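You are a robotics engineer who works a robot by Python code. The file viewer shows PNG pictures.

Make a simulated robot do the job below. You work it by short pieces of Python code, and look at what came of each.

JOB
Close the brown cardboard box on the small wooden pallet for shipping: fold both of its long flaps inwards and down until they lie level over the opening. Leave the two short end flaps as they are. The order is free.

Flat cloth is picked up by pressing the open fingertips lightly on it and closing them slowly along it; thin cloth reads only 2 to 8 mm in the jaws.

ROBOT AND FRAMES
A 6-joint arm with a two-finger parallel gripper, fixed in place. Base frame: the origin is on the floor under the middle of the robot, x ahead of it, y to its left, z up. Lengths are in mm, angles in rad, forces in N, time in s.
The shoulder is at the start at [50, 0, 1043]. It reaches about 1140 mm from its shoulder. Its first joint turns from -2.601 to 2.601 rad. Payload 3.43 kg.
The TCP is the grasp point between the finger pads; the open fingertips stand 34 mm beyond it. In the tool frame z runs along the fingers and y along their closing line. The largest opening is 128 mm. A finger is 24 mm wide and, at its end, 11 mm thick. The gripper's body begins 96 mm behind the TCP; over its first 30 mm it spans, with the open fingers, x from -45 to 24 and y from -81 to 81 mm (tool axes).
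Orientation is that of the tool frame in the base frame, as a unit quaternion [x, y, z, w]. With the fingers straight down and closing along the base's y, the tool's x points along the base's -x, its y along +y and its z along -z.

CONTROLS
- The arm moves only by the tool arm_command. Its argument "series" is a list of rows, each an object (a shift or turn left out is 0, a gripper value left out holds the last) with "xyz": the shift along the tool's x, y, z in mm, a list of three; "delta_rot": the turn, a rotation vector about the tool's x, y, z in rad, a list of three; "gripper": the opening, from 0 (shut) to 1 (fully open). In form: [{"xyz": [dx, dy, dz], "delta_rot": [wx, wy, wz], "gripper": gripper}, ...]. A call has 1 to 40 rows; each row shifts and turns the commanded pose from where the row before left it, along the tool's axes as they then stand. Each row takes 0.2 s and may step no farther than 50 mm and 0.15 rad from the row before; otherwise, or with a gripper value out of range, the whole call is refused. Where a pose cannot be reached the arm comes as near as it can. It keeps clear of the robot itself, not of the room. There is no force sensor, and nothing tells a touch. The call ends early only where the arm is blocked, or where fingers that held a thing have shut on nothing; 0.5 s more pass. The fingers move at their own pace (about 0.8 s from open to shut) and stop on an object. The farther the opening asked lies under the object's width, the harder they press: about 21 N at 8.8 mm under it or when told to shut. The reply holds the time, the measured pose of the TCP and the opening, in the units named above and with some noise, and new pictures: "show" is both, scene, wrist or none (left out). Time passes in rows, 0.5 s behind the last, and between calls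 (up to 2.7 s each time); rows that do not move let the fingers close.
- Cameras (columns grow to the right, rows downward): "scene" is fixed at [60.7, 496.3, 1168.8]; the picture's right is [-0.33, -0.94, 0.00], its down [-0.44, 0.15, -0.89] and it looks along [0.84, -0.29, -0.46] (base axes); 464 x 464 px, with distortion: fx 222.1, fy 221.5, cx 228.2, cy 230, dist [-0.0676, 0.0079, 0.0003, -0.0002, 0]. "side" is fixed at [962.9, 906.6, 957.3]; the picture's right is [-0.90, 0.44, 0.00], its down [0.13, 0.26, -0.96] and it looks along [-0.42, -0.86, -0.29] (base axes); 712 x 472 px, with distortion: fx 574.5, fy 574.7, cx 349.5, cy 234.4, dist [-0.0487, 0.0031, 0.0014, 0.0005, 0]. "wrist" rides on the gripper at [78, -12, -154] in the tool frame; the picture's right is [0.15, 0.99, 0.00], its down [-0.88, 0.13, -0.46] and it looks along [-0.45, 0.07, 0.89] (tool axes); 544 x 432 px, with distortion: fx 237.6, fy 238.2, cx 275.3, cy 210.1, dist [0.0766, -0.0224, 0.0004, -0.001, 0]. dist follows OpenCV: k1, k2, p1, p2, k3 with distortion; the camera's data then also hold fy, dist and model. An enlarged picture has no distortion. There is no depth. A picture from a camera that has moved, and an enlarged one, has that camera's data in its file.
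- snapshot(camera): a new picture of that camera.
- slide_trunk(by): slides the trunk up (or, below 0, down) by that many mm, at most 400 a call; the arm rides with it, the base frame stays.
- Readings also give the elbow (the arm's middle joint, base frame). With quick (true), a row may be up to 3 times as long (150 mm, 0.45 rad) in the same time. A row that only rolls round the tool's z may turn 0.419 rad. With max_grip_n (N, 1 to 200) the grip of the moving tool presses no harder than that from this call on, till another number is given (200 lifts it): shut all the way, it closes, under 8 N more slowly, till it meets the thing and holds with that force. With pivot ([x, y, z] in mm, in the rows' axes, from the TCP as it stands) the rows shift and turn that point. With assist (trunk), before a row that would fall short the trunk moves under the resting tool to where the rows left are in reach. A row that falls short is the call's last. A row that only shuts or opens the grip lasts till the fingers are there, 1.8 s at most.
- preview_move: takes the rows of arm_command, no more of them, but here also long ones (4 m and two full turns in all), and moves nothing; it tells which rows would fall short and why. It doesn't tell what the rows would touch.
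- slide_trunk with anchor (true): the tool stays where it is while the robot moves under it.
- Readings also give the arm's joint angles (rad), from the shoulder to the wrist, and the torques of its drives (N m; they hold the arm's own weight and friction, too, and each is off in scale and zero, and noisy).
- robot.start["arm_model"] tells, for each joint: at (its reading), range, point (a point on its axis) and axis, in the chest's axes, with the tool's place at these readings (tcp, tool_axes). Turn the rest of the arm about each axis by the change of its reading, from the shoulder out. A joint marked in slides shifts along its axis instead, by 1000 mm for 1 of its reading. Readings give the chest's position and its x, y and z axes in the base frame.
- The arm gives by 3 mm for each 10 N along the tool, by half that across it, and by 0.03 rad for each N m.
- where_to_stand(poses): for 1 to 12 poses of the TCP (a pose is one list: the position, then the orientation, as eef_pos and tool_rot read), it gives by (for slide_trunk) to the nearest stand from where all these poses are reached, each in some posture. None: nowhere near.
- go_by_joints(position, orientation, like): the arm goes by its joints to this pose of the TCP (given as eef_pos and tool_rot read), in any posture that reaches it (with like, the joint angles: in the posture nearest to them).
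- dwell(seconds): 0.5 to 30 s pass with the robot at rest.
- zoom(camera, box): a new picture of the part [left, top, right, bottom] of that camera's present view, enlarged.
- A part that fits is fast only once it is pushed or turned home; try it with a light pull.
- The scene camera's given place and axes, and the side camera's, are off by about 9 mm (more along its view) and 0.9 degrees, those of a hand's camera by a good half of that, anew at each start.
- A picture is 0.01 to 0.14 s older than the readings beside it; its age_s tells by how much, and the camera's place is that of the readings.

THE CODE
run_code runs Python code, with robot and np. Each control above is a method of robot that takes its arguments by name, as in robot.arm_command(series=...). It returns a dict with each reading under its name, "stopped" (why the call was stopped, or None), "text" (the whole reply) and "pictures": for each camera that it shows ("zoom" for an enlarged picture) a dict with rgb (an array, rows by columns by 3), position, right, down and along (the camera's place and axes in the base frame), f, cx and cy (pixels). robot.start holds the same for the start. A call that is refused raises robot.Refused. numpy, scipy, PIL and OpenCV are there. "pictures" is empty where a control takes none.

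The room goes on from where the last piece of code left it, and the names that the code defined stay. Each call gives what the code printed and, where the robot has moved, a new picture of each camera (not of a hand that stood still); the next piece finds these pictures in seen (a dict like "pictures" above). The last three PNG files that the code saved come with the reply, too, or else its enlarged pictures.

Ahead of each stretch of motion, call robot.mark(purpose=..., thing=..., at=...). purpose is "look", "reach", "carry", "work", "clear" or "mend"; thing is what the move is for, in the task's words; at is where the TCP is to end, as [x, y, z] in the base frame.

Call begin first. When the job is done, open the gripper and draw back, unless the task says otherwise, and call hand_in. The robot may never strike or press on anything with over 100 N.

Request:
begin()

```text
The code runs in /workdir/runs/start0.
t: 0.0
eef_pos: [576.0, -142.6, 895.0]
tool_rot: [-0.001, 1.0, 0.0, 0.0]
gripper_width: 128.0
joint angles: [0.265, 1.749, 0.0, 0.033, 0.0, -1.749, -0.265]
joint torques: [0.33, 15.54, -0.21, 4.53, 0.1, 0.06, -0.15]
elbow: [480.6, -117.9, 1121.6]
trunk travel left (down, up): [-518.0, 192.0]
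chest position: [-0.5, 1.7, 1043.7]
chest axes: [[1.0, 0.0002, 0.0001], [-0.0002, 1.0, 0.0], [-0.0001, 0.0, 1.0]]
at 0 s; pictures: scene, wrist, side
```

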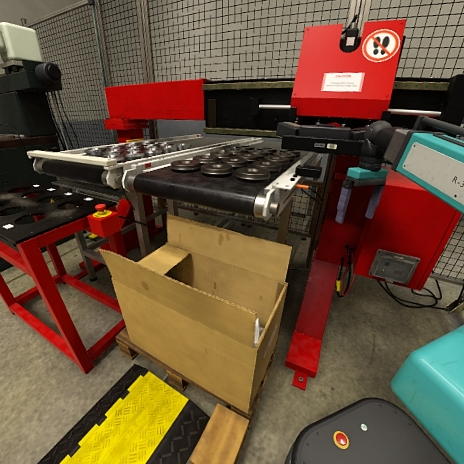

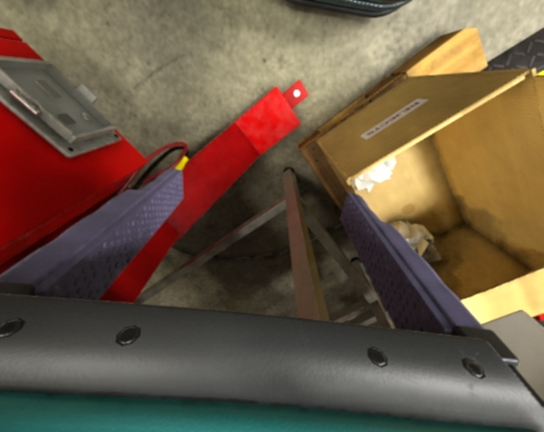

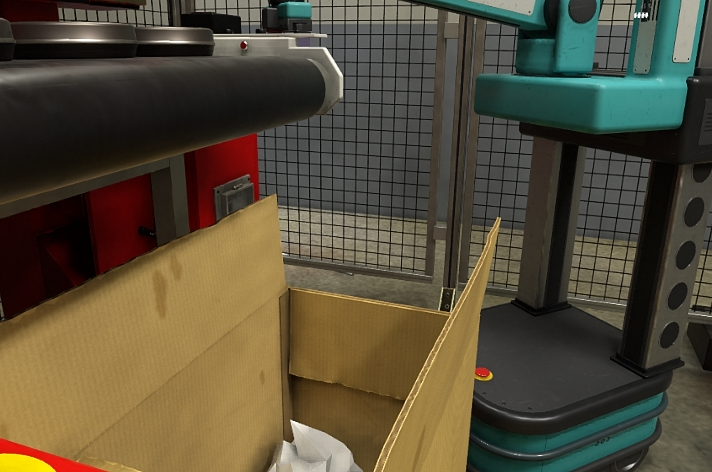

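```python
print(robot.start.keys())
print(robot.start['arm_model'])
for k,v in robot.start['pictures'].items():
    print(k,{a:b for a,b in v.items() if a!='rgb'})
r=robot.zoom(camera='scene',box=[80,190,310,420])
print(r['text'])
print({a:b for a,b in r['pictures']['zoom'].items() if a!='rgb'}, r['pictures']['zoom']['rgb'].shape)
Z1=r['pictures']['zoom']
```

```text
dict_keys(['stopped', 'text', 't', 'eef_pos', 'tool_rot', 'gripper_width', 'joint angles', 'joint torques', 'elbow', 'trunk travel left (down, up)', 'chest position', 'chest axes', 'pictures', 'arm_model'])
{'at': [0.26529, 1.74847, 0.0, 0.03386, 0.0, -1.74847, -0.26546], 'range': [[-2.56563, 2.56563], [0.66323, 2.40855], [0.0, 0.0], [0.0, 0.38397], [-2.86234, 2.86234], [-2.00713, 2.00713], [-3.00197, 3.00197]], 'point': [[50.1, 0.0, -129.9], [50.1, 0.0, 0.1], [430.0, -103.2, 70.8], [481.2, -117.2, 80.3], [481.2, -117.2, 80.3], [576.2, -143.0, 98.0], [576.2, -143.0, 33.0]], 'axis': [[-0.0001, 0.0, -1.0], [-0.2622, -0.965, 0.0], [0.0, 0.0, 0.0], [0.9498, -0.2581, 0.1767], [0.9498, -0.2581, 0.1767], [-0.2622, -0.965, 0.0001], [-0.0001, 0.0, -1.0]], 'slides': [False, False, False, True, False, False, False], 'tcp': [576.2, -143.0, -148.0], 'tool_axes': [[-1.0, -0.0002, 0.0001], [-0.0002, 1.0, 0.0], [-0.0001, 0.0, -1.0]]}
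scene {'position': array([  60.7,  496.3, 1168.8]), 'right': array([-0.3282, -0.9446,  0.    ]), 'down': array([-0.4373,  0.152 , -0.8864]), 'along': array([ 0.8373, -0.2909, -0.463 ]), 'f': 222.1, 'cx': 228.2, 'cy': 230.0, 'fy': 221.5, 'dist': array([-0.0676,  0.0079,  0.0003, -0.0002,  0.    ]), 'model': 'radial', 'age_s': 0.09}
wrist {'position': array([ 500.1, -153.8, 1047.2]), 'right': array([-1.470e-01,  9.892e-01, -7.000e-04]), 'down': array([0.8807, 0.1312, 0.4551]), 'along': array([ 0.4503,  0.0663, -0.8904]), 'f': 237.6, 'cx': 275.3, 'cy': 210.1, 'fy': 238.2, 'dist': array([ 0.0766, -0.0224,  0.0004, -0.001 ,  0.    ]), 'model': 'radial', 'age_s': 0.096}
side {'position': array([962.9, 906.6, 957.3]), 'right': array([-0.8974,  0.4411,  0.    ]), 'down': array([ 0.1296,  0.2637, -0.9558]), 'along': array([-0.4217, -0.8578, -0.2939]), 'f': 574.5, 'cx': 349.5, 'cy': 234.4, 'fy': 574.7, 'dist': array([-0.0487,  0.0031,  0.0014,  0.0005,  0.    ]), 'model': 'radial', 'age_s': 0.077}
1.87 times; it has an f, cx and cy of its own
{'position': array([  60.7,  496.3, 1168.8]), 'right': array([-0.3282, -0.9446,  0.    ]), 'down': array([-0.4373,  0.152 , -0.8864]), 'along': array([ 0.8373, -0.2909, -0.463 ]), 'f': 415.8, 'cx': 300.9, 'cy': 77.6, 'age_s': 0.09} (464, 464, 3)
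at 0 s; pictures: 002_zoom.png
```

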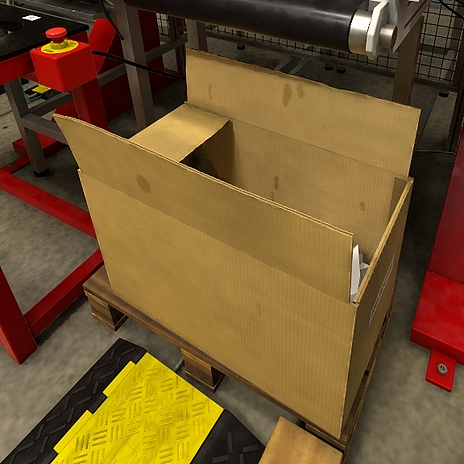

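```python
from PIL import Image, ImageDraw
import cv2
def save(p,name,s=2):
    im=Image.fromarray(p['rgb']); im=im.resize((im.width*s,im.height*s),Image.BICUBIC); im.save(name)
def zoom(cam,box,name=None,s=2):
    r=robot.zoom(camera=cam,box=box); p=r['pictures']['zoom']
    if name: save(p,name,s)
    return p
S0=robot.start['pictures']
Za=zoom('scene',[220,230,310,360],'a.png')
Zb=zoom('scene',[90,200,200,310],'b.png')
Zc=zoom('side',[240,170,530,400],'c.png')
for p in (Za,Zb,Zc): print(p['f'],p['cx'],p['cy'],p['rgb'].shape)
```

```text
765.4 100.7 -0.1 (464, 464, 3)
897.3 578.1 126.7 (464, 464, 3)
1177.8 282.4 132.8 (475, 712, 3)
at 0 s; pictures: a.png, b.png, c.png
```

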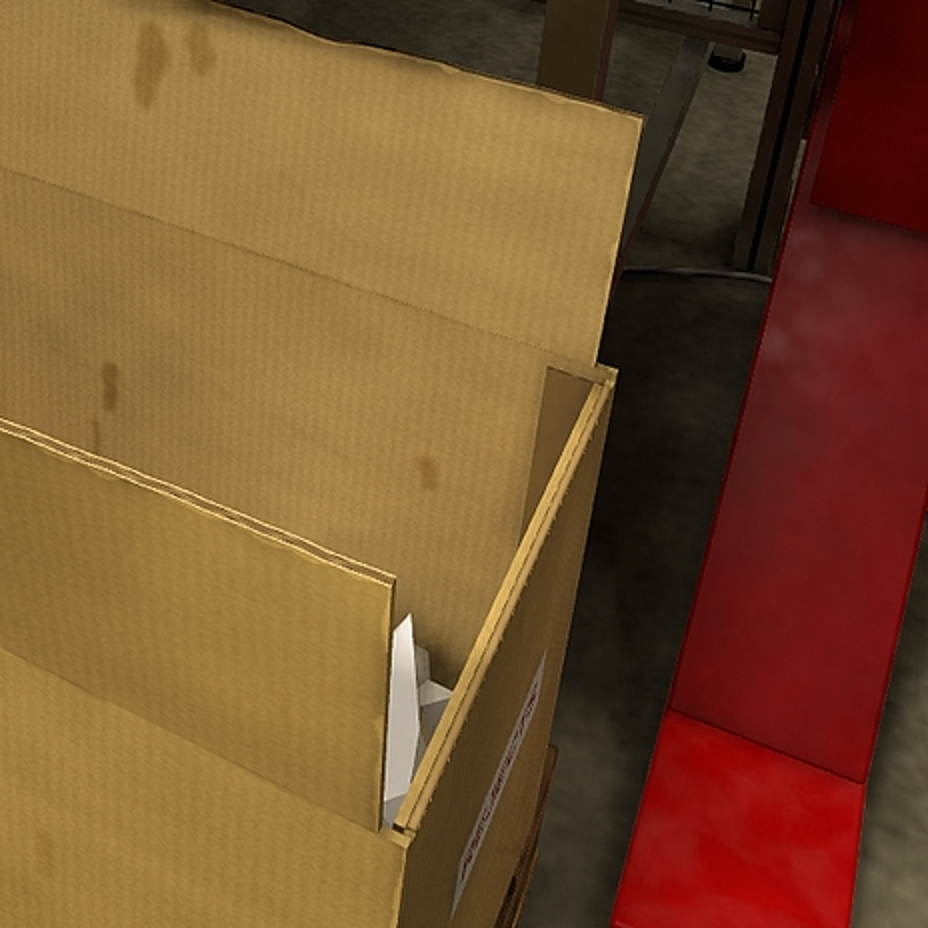

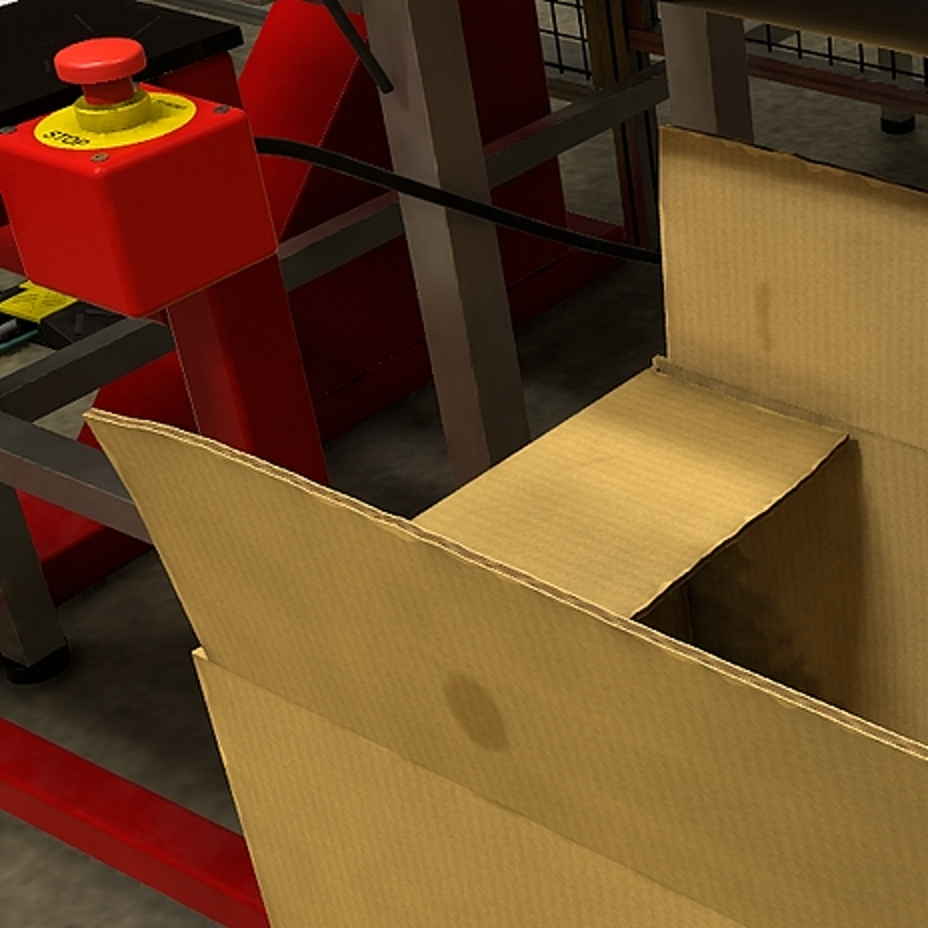

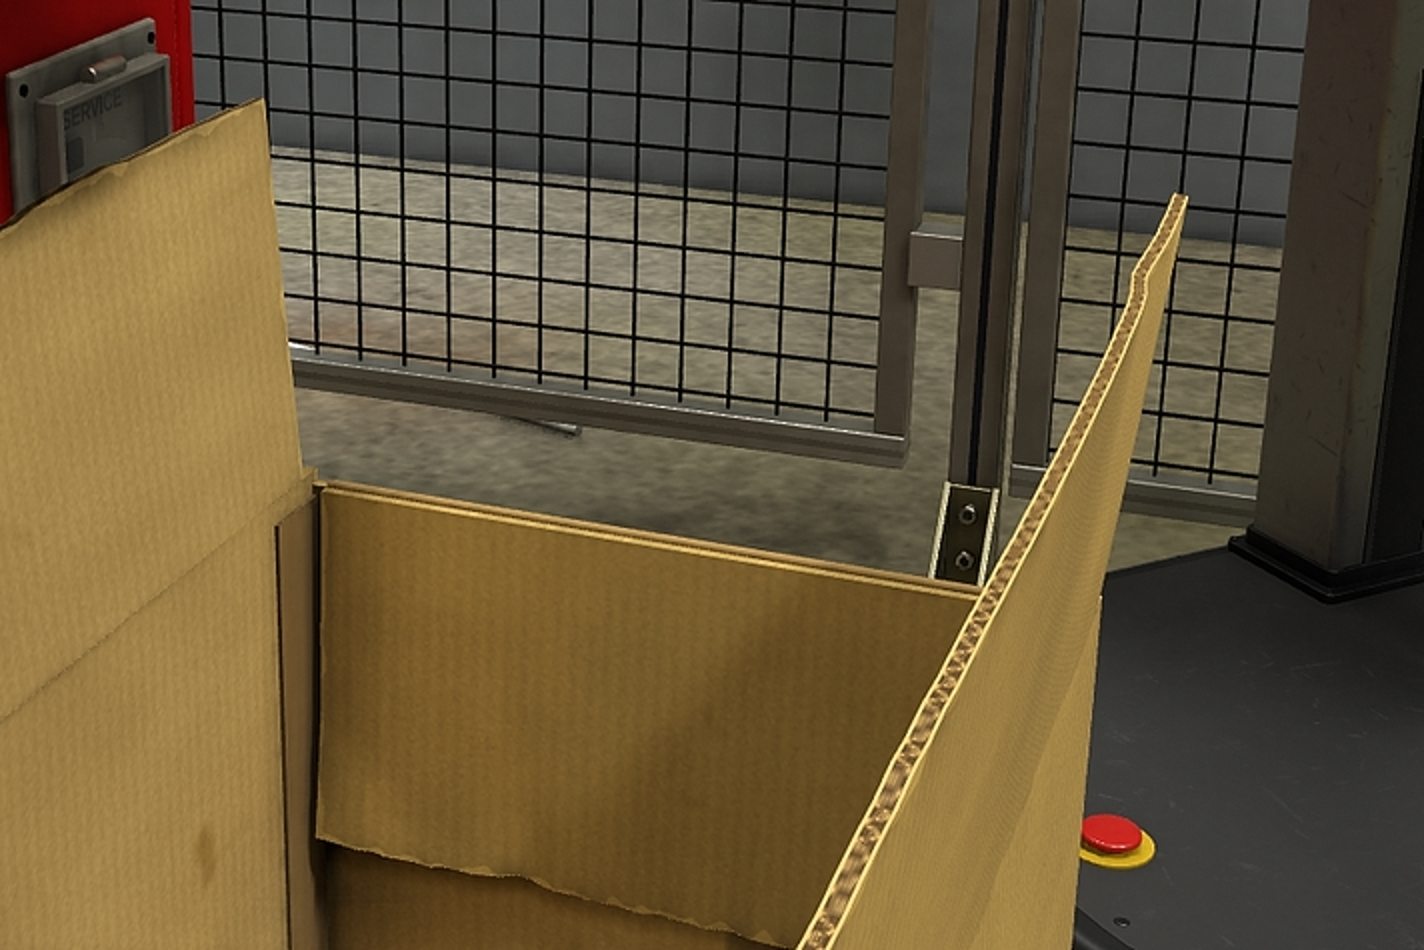

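```python
def ray(p,u,v,s=1):
    if s!=1: u=(u+.5)/s-.5; v=(v+.5)/s-.5
    fy=p.get('fy',p['f'])
    if 'dist' in p:
        K=np.array([[p['f'],0,p['cx']],[0,fy,p['cy']],[0,0,1]])
        x,y=cv2.undistortPoints(np.array([[[u,v]]],float),K,np.array(p['dist']))[0,0]
    else: x=(u-p['cx'])/p['f']; y=(v-p['cy'])/fy
    d=x*np.array(p['right'])+y*np.array(p['down'])+np.array(p['along'])
    return np.array(p['position'],float),d/np.linalg.norm(d)
def tri(*rs):
    A=np.zeros((3,3));b=np.zeros(3)
    for o,d in rs:
        M=np.eye(3)-np.outer(d,d);A+=M;b+=M@o
    X=np.linalg.solve(A,b)
    return X,[round(np.linalg.norm(np.cross(X-o,d)),1) for o,d in rs]
def onz(r,z):
    o,d=r; return o+d*(z-o[2])/d[2]
def proj(p,X):
    X=np.atleast_2d(X)-p['position']
    c=np.stack([X@p['right'],X@p['down'],X@p['along']],1)
    K=np.array([[p['f'],0,p['cx']],[0,p.get('fy',p['f']),p['cy']],[0,0,1]])
    return cv2.projectPoints(c,np.zeros(3),np.zeros(3),K,np.array(p.get('dist',np.zeros(5))))[0][:,0]
np.set_printoptions(precision=1,suppress=True)
print('far tip R',tri(ray(Za,643,117,2),ray(Zc,264,97,2)))
print('far hinge R',tri(ray(Za,597,364,2),ray(Zc,302,468,2)))
print('far corner R',tri(ray(Za,617,369,2),ray(Zc,315,466,2)))
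print('near tip R',tri(ray(Za,394,579,2),ray(Zc,1180,195,2)))
print('near corner R',tri(ray(Za,406,848,2),ray(Zc,1102,598,2)))
Zd=zoom('scene',[220,130,340,250],'a.png')
Ze=zoom('side',[150,0,400,170],'b.png')
Zf=zoom('wrist',[290,20,544,330],'c.png')
```

```text
far tip R (array([659.9,  30. , 734.4]), [np.float64(12.0), np.float64(12.0)])
far hinge R (array([650.2,  41. , 574.9]), [np.float64(15.1), np.float64(15.1)])
far corner R (array([642.5,  32.6, 572.9]), [np.float64(13.3), np.float64(13.3)])
near tip R (array([415.1, 294.8, 732.7]), [np.float64(10.1), np.float64(10.1)])
near corner R (array([416.8, 276. , 569.9]), [np.float64(12.8), np.float64(12.8)])
at 0 s; pictures: a.png, b.png, c.png
```

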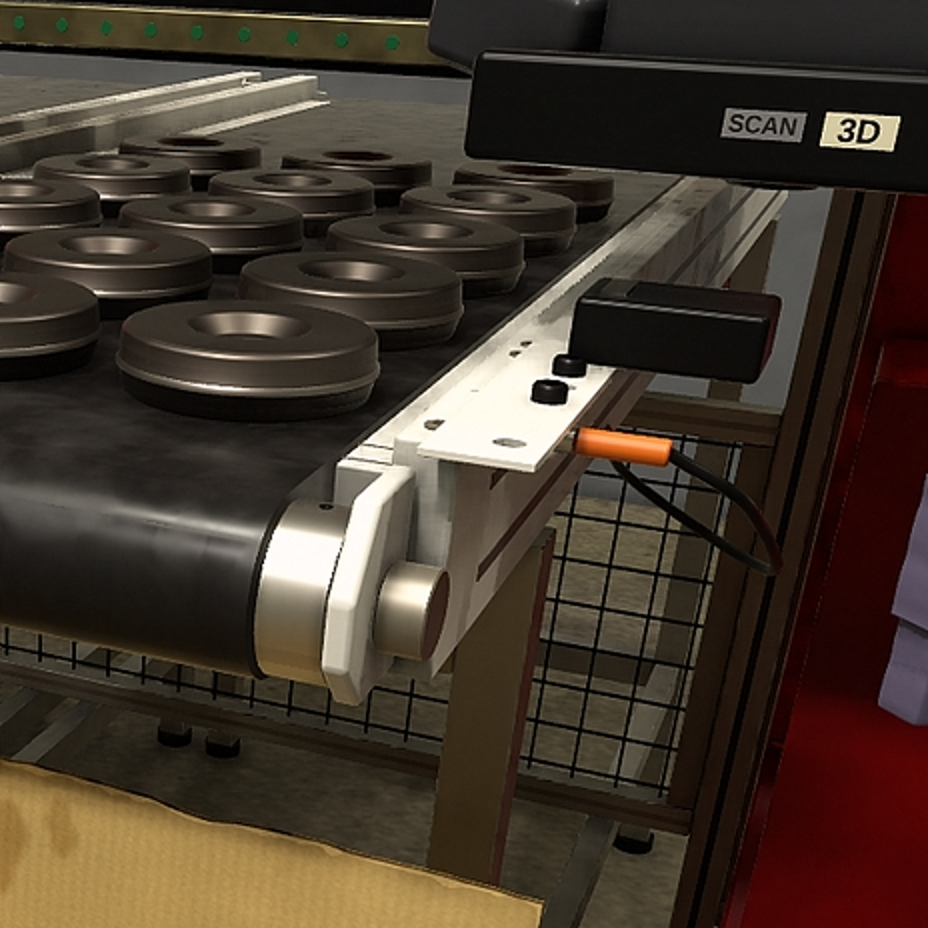

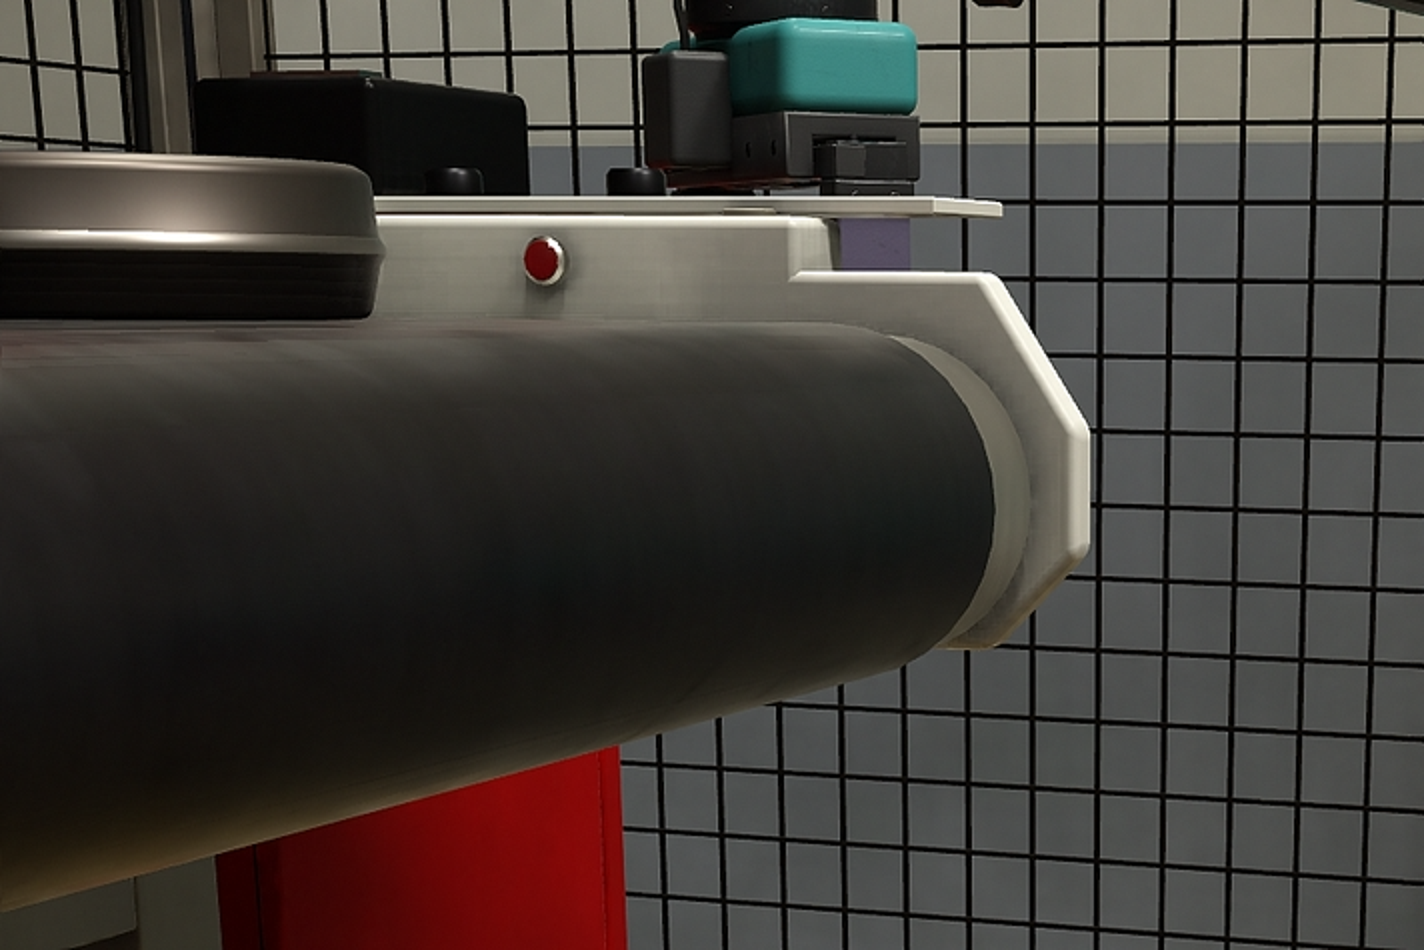

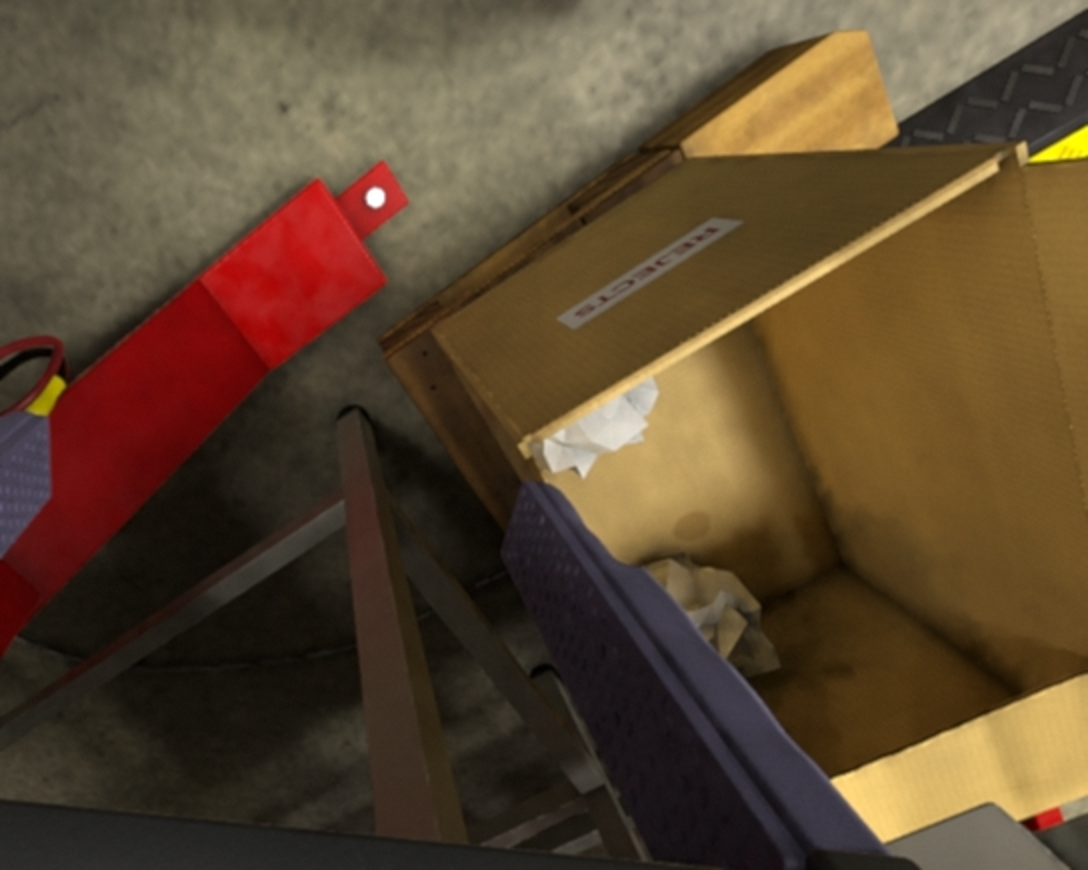

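```python
print('plate corner',tri(ray(Zd,534,467,2),ray(Ze,1001,207,2)))
print('plate corner2',tri(ray(Zd,420,453,2),ray(Ze,935,205,2)))
print('nose top',tri(ray(Zd,340,605,2),ray(Ze,1080,430,2)))
print('far corner R',tri(ray(Za,617,369,2),ray(Zc,315,466,2),ray(Zf,519,445,2)))
print('near corner R',tri(ray(Za,406,848,2),ray(Zc,1102,598,2),ray(Zf,1024,142,2)))
Zg=zoom('scene',[310,140,410,240],'a.png')
Zh=zoom('scene',[270,340,390,460],'b.png')
Zi=zoom('wrist',[0,20,220,220],'c.png')
```

```text
plate corner (array([605.4, 110.4, 981.4]), [np.float64(8.9), np.float64(8.9)])
plate corner2 (array([638. , 142.7, 980.6]), [np.float64(8.5), np.float64(8.5)])
nose top (array([617.3, 184.4, 927.6]), [np.float64(8.4), np.float64(8.4)])
far corner R (array([646.2,  25. , 568.6]), [np.float64(15.7), np.float64(12.8), np.float64(6.6)])
near corner R (array([416.8, 273.4, 567. ]), [np.float64(13.3), np.float64(12.7), np.float64(2.9)])
at 0 s; pictures: a.png, b.png, c.png
```

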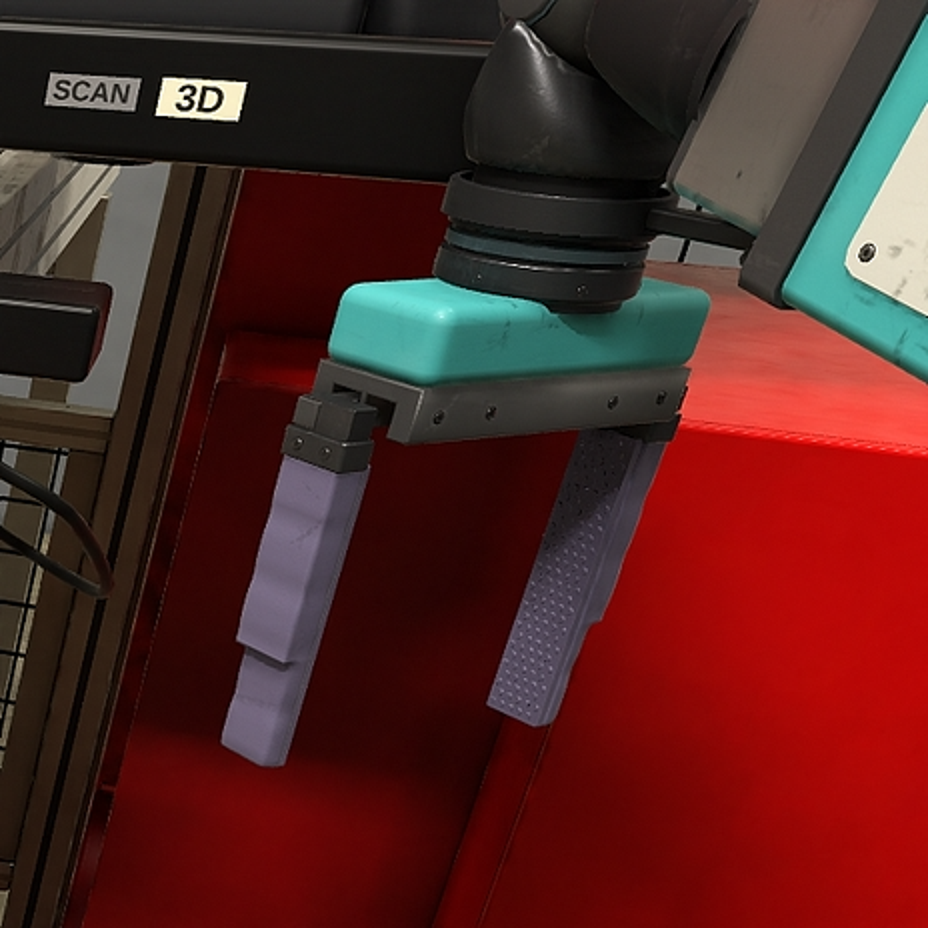

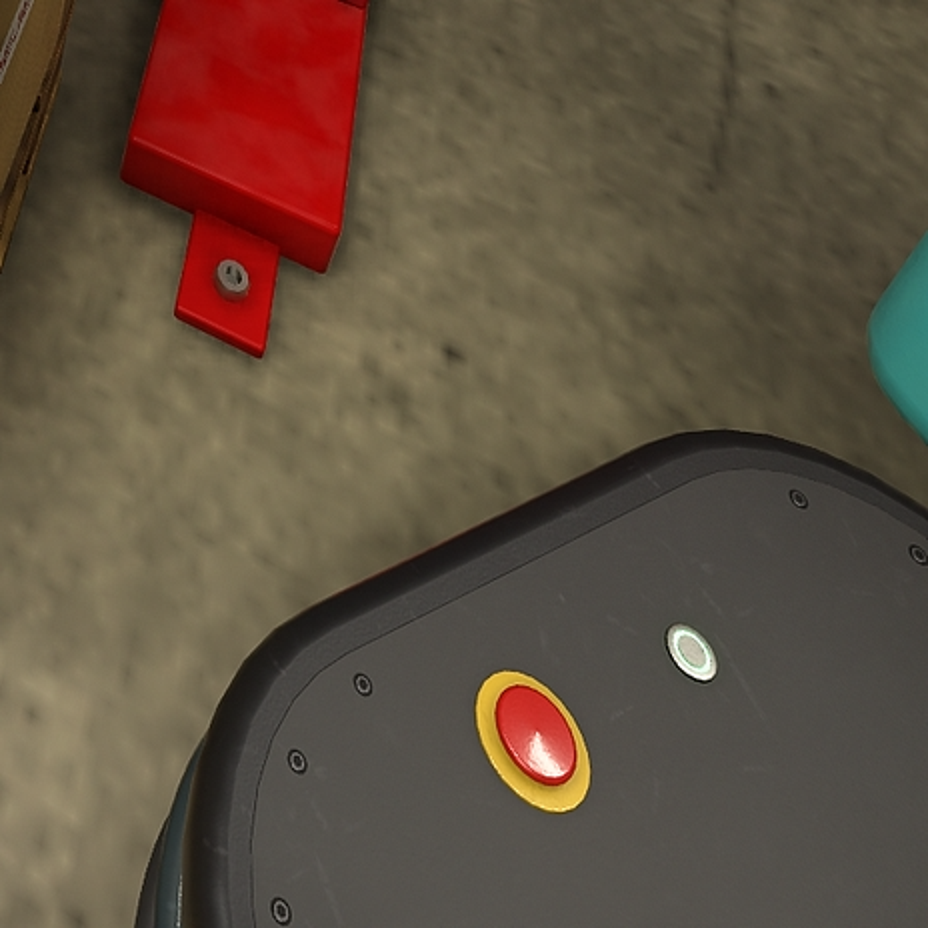

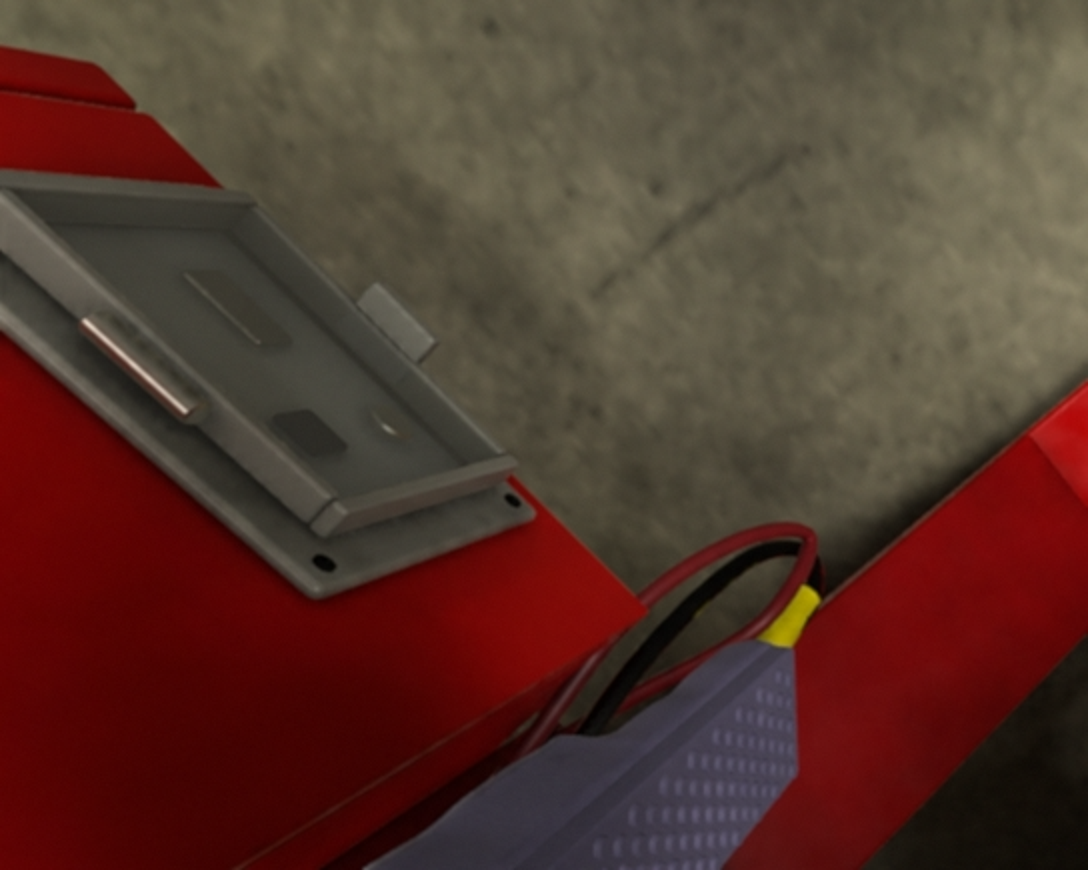

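```python
Zj=zoom('scene',[355,230,435,310],'a.png')
Zk=zoom('side',[190,150,310,230],'b.png')
Zl=zoom('scene',[90,120,290,320],'c.png')
```

```text
at 0 s; pictures: a.png, b.png, c.png
```

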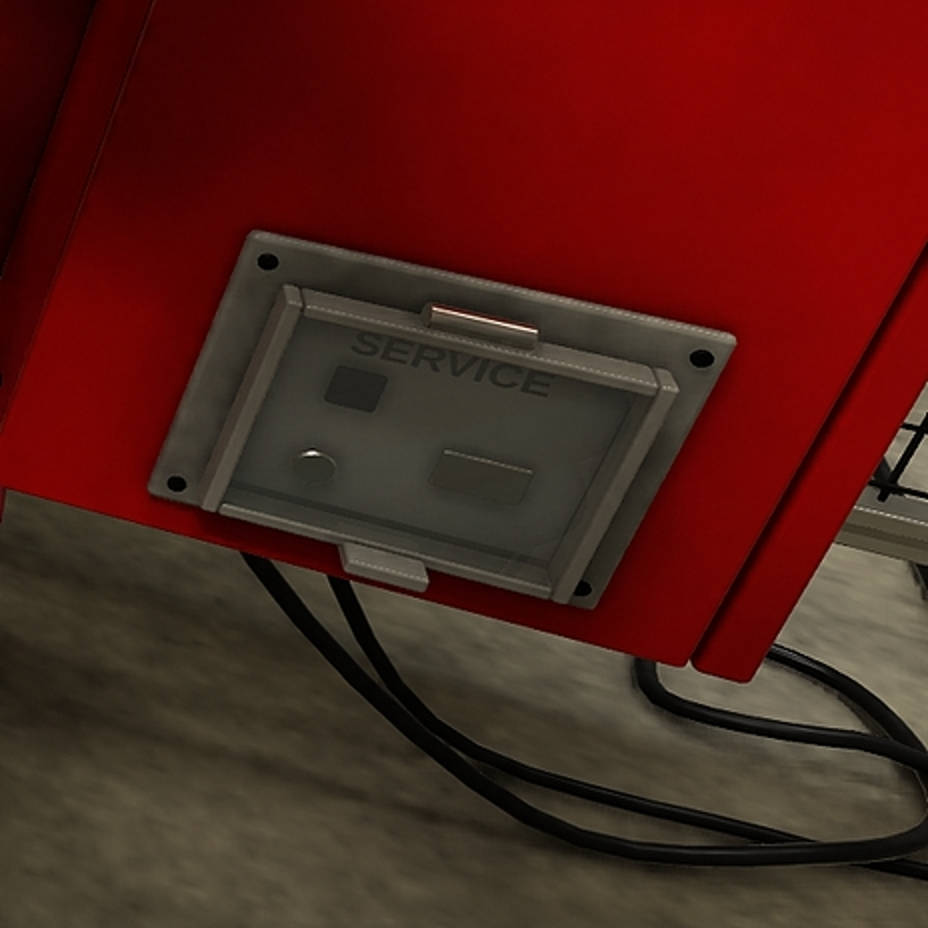

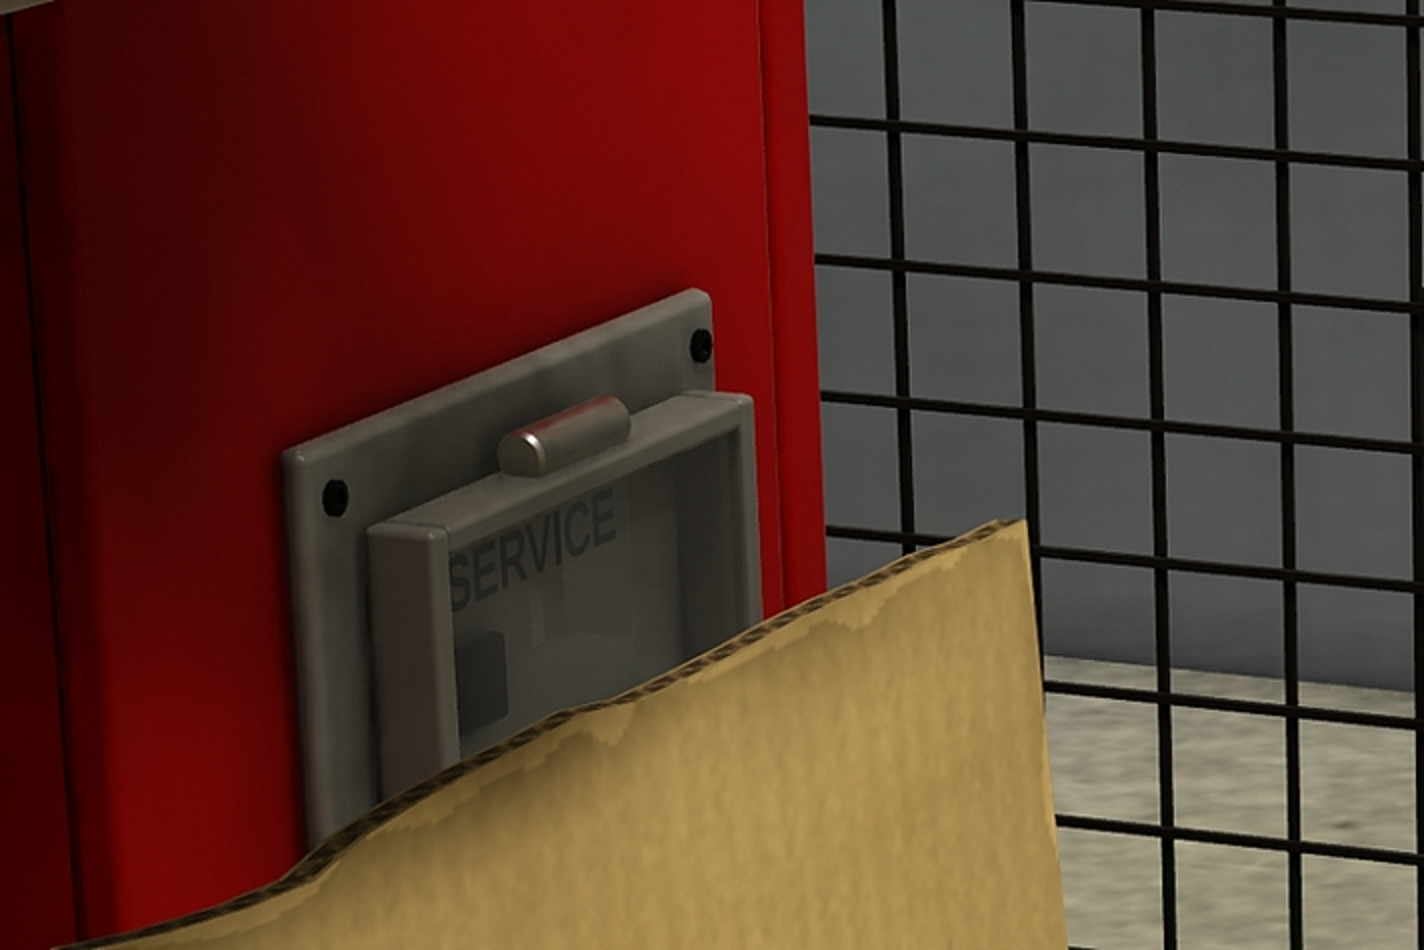

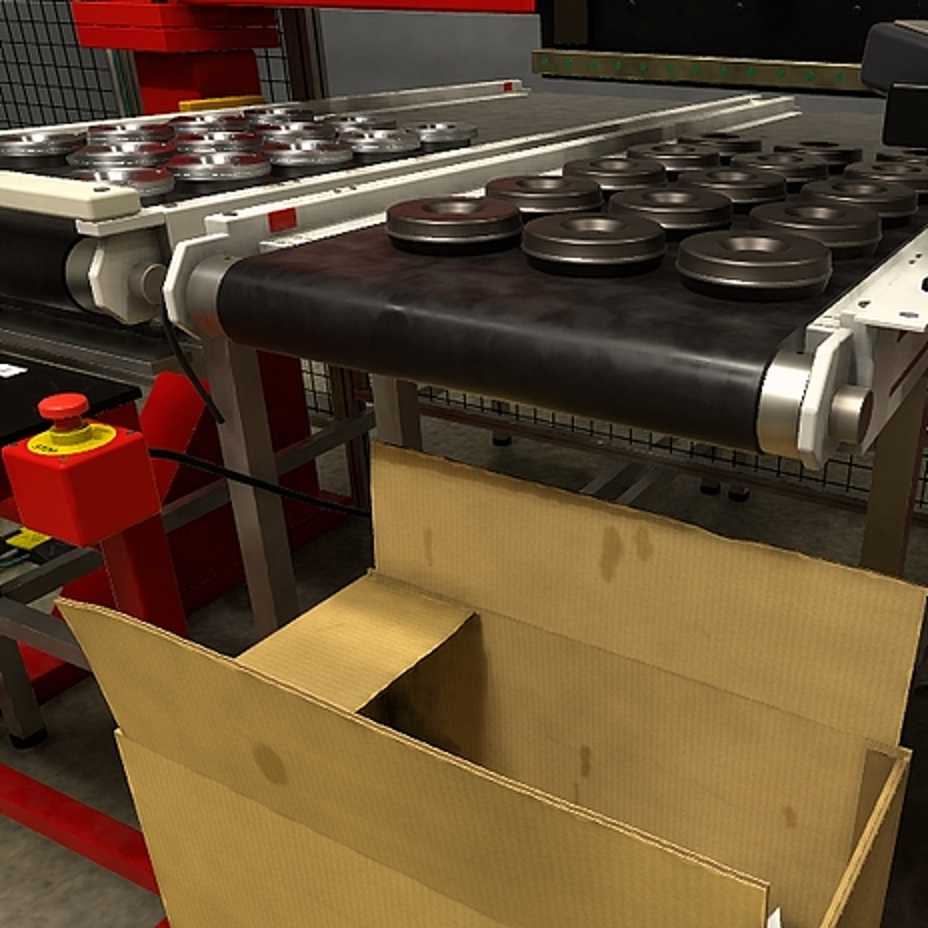

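```python
from scipy.optimize import least_squares
from scipy.spatial.transform import Rotation as Rot
obs={
'ftR':[('scene',Za,643,118),('side',Zc,264,97),('side',Zk,1026,519)],
'fcR':[('scene',Za,617,369),('side',Zc,313,466),('wrist',Zf,519,445)],
'ntR':[('scene',Za,394,579),('side',Zc,1180,195)],
'ncR':[('scene',Za,406,848),('side',Zc,1102,598),('wrist',Zf,1024,142)],
'pl1':[('scene',Zd,534,467),('side',Ze,1001,207)],
'pl2':[('scene',Zd,420,453),('side',Ze,935,205)],
'sv1':[('scene',Zj,267,261),('side',Zk,336,497),('wrist',Zi,323,563)],
'sv2':[('scene',Zj,702,358),('side',Zk,702,345)],
'sv3':[('scene',Zj,176,484),('wrist',Zi,512,500)],
'bolt':[('scene',Zh,232,275),('wrist',Zf,375,197)],
'spot':[('scene',Zh,452,352),('wrist',Zf,284,106)],
'estop':[('scene',Zh,536,734),('side',Zc,1111,830)],
'f1':[('scene',Zg,221,742)],'f2':[('scene',Zg,285,765)],'f3':[('scene',Zg,487,703)],'f4':[('scene',Zg,537,726)],
}
known={'f1':[588,-67.6,861],'f2':[564,-78.6,861],'f3':[588,-206.6,861],'f4':[564,-206.6,861]}
cams=['scene','side','wrist']
names=list(obs)
X0={n:(np.array(known[n],float) if n in known else tri(*[ray(p,u,v,2) for c,p,u,v in obs[n]])[0]) for n in names}
def corr(p,x):
    q=dict(p);R=Rot.from_rotvec(x[3:]).as_matrix()
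    q['position']=p['position']+x[:3]
    for k in('right','down','along'): q[k]=R@p[k]
    return q
def res(x):
    C={c:x[6*i:6*i+6] for i,c in enumerate(cams)};P=x[18:].reshape(-1,3);r=[]
    for c in cams:
        k=.55 if c=='wrist' else 1
        r+=list(C[c][:3]/(6*k))+list(C[c][3:]/(0.0095*k))
    for n,X in zip(names,P):
        for c,p,u,v in obs[n]:
            o,d=ray(corr(p,C[c]),u,v,2);e=(X-o)/np.linalg.norm(X-o)
            r+=list(np.cross(d,e)/0.0015)
        if n in known: r+=list((X-known[n])/2)
        if n=='spot': r.append(X[2]/1.)
    return np.array(r)
s=least_squares(res,np.r_[np.zeros(18),np.concatenate([X0[n] for n in names])],x_scale='jac')
C={c:s.x[6*i:6*i+6] for i,c in enumerate(cams)}
print(s.cost)
for c in cams: print(c,C[c][:3],np.degrees(C[c][3:]))
P=dict(zip(names,s.x[18:].reshape(-1,3)))
sd=np.sqrt(np.diag(np.linalg.inv(s.jac.T@s.jac)))[18:].reshape(-1,3)
for n,e in zip(names,sd): print(n,P[n],e)
def rs(p,u,v,s=2): return ray(corr(p,C['scene']),u,v,s)
def rd(p,u,v,s=2): return ray(corr(p,C['side']),u,v,s)
zh=(P['fcR'][2]+P['ncR'][2])/2; zt=(P['ftR'][2]+P['ntR'][2])/2
P['ncL']=onz(rs(Zb,192,654),zh);P['fcL']=onz(rs(Zb,657,355),zh)
P['ntL']=onz(rs(Zb,87,412),zt);P['ftL']=onz(rs(Zb,661,126),zt)
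for n in('ncL','fcL','ntL','ftL'):print(n,P[n])
for a,b in(('ncL','ncR'),('fcL','fcR'),('fcL','ncL'),('fcR','ncR')):
    d=P[a]-P[b];print(a,b,np.linalg.norm(d),np.degrees(np.arctan2(d[1],d[0])))
```

```text
15.587418036839466
scene [10.2 -1.1 -0.7] [-1.2  0.5  0.5]
side [ 2.2 10.6  0.2] [1.  0.1 0.3]
wrist [-0.2  3.8 -8.1] [ 0.2 -0.2 -0. ]
ftR [667.   27.3 726.8] [2.6 2.9 2.1]
fcR [651.4  25.5 561.8] [2.7 2.6 2.4]
ntR [418.9 293.4 726.7] [2.6 2.7 2.6]
ncR [419.5 273.1 561.6] [2.7 2.8 2.7]
pl1 [611.9 112.4 976.9] [2.8 3.  1.9]
pl2 [644.  144.7 975.9] [2.8 2.9 1.9]
sv1 [ 651.3 -477.9  615.7] [3.2 5.2 3.7]
sv2 [ 537.5 -590.2  615.7] [3.7 7.8 4.2]
sv3 [ 651.6 -478.8  485.3] [3.6 5.3 5.1]
bolt [513.6 -64.1  23.1] [4.2 4.2 5.7]
spot [ 427.5 -197.9    0. ] [4.2 4.2 1. ]
estop [205.7  43.7 276.5] [3.7 4.6 5.6]
f1 [587.4 -68.6 861.9] [1.6 1.7 1.4]
f2 [564.  -78.8 861.4] [1.6 1.7 1.4]
f3 [ 587.6 -207.2  861.8] [1.6 1.8 1.5]
f4 [ 563.7 -207.2  861.8] [1.6 1.8 1.5]
ncL [889.5 715.1 561.7]
fcL [1120.9  468.6  561.7]
ntL [856.1 719.5 726.7]
ftL [1108.6  450.2  726.7]
ncL ncR 645.1677017764545 43.24349976763682
fcL fcR 645.5930661618813 43.33453766488396
fcL ncL 338.1784945506286 -46.806044575964954
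fcR ncR 339.2049616051665 -46.877606235170205
at 0 s; pictures: none, as the robot has not moved
```

```python
az=np.radians(43.25);U=np.array([np.cos(az),np.sin(az),0]);V=np.array([np.sin(az),-np.cos(az),0]);Zv=np.array([0,0,1.])
O=(P['fcR']+P['ncR'])/2;O[2]=0
def tob(X): X=np.array(X)-O;return np.array([X@U,X@V,X[2]])
def frb(u,v,z): return O+u*U+v*V+z*Zv
def onv(r,v): o,d=r;return o+d*(v-(o-O)@V)/(d@V)
def onu(r,u): o,d=r;return o+d*(u-(o-O)@U)/(d@U)
def rw(p,u,v,s=2): return ray(corr(p,C['wrist']),u,v,s)
for n in P: print(n,tob(P[n]))
X,e=tri(rs(Zd,340,605),rd(Ze,1080,430));print('nose',tob(X),e)
X,e=tri(rs(Zd,350,703),rd(Ze,990,648));print('nose bottom',tob(X),e)
print('left nose',tob(onz(rs(Zl,168,290),923)))
X=onu(rd(Ze,543,260),85);print('sensor eye',tob(X));vs=tob(X)[1]
print('sensor end',tob(onv(rs(Zd,670,452),vs)),'cable',tob(onv(rs(Zd,778,570),vs)),tob(onv(rs(Zd,778,570),vs+60)))
print('leg foot',tob(onz(rw(Zf,355,415),20)))
print('leg top',tob(onu(rs(Zd,540,545),60)))
print('start',tob(robot.start['eef_pos']),'shoulder',tob([50,0,1043]))
print('box bottom',[tob(onv(rs(Z1,340,437,1),-169))])
Zm=zoom('scene',[330,80,464,260],'a.png')
save(S0['side'],'b.png');save(S0['scene'],'c.png')
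```

```text
ftR [ 12.3 179.  726.8]
fcR [ -0.4 169.6 561.8]
ntR [  13.9 -184.8  726.7]
ncR [   0.4 -169.6  561.6]
pl1 [ 30.4  79.3 976.9]
pl2 [ 76.   77.8 975.9]
sv1 [-345.4  536.3  615.7]
sv2 [-505.2  540.1  615.7]
sv3 [-345.8  537.1  485.3]
bolt [-162.1  140.5   23.1]
spot [-316.5  179.     0. ]
estop [-312.6 -149.   276.5]
f1 [-111.5  194.3  861.9]
f2 [-135.5  185.7  861.4]
f3 [-206.3  295.5  861.8]
f4 [-223.7  279.   861.8]
ncL [ 645.5 -169.5  561.7]
fcL [645.2 168.6 561.7]
ntL [ 624.2 -195.6  726.7]
ftL [623.6 173.6 726.7]
nose [ 88.5  33.3 922.8] [np.float64(0.4), np.float64(0.4)]
nose bottom [ 87.5  58.6 868.9] [np.float64(0.3), np.float64(0.3)]
left nose [689.9   9.5 923. ]
sensor eye [ 85.  186.2 962.5]
sensor end [ -5.2 186.2 961.6] cable [-59.4 186.2 917.4] [-56.  246.2 897.5]
leg foot [ 74.4 327.4  20. ]
leg top [ 60.  270.9 880.5]
start [-170.5  240.4  895. ] shoulder [-455.9 -223.8 1043. ]
box bottom [array([  -1.5, -169. ,  154. ])]
at 0 s; pictures: a.png, b.png, c.png
```

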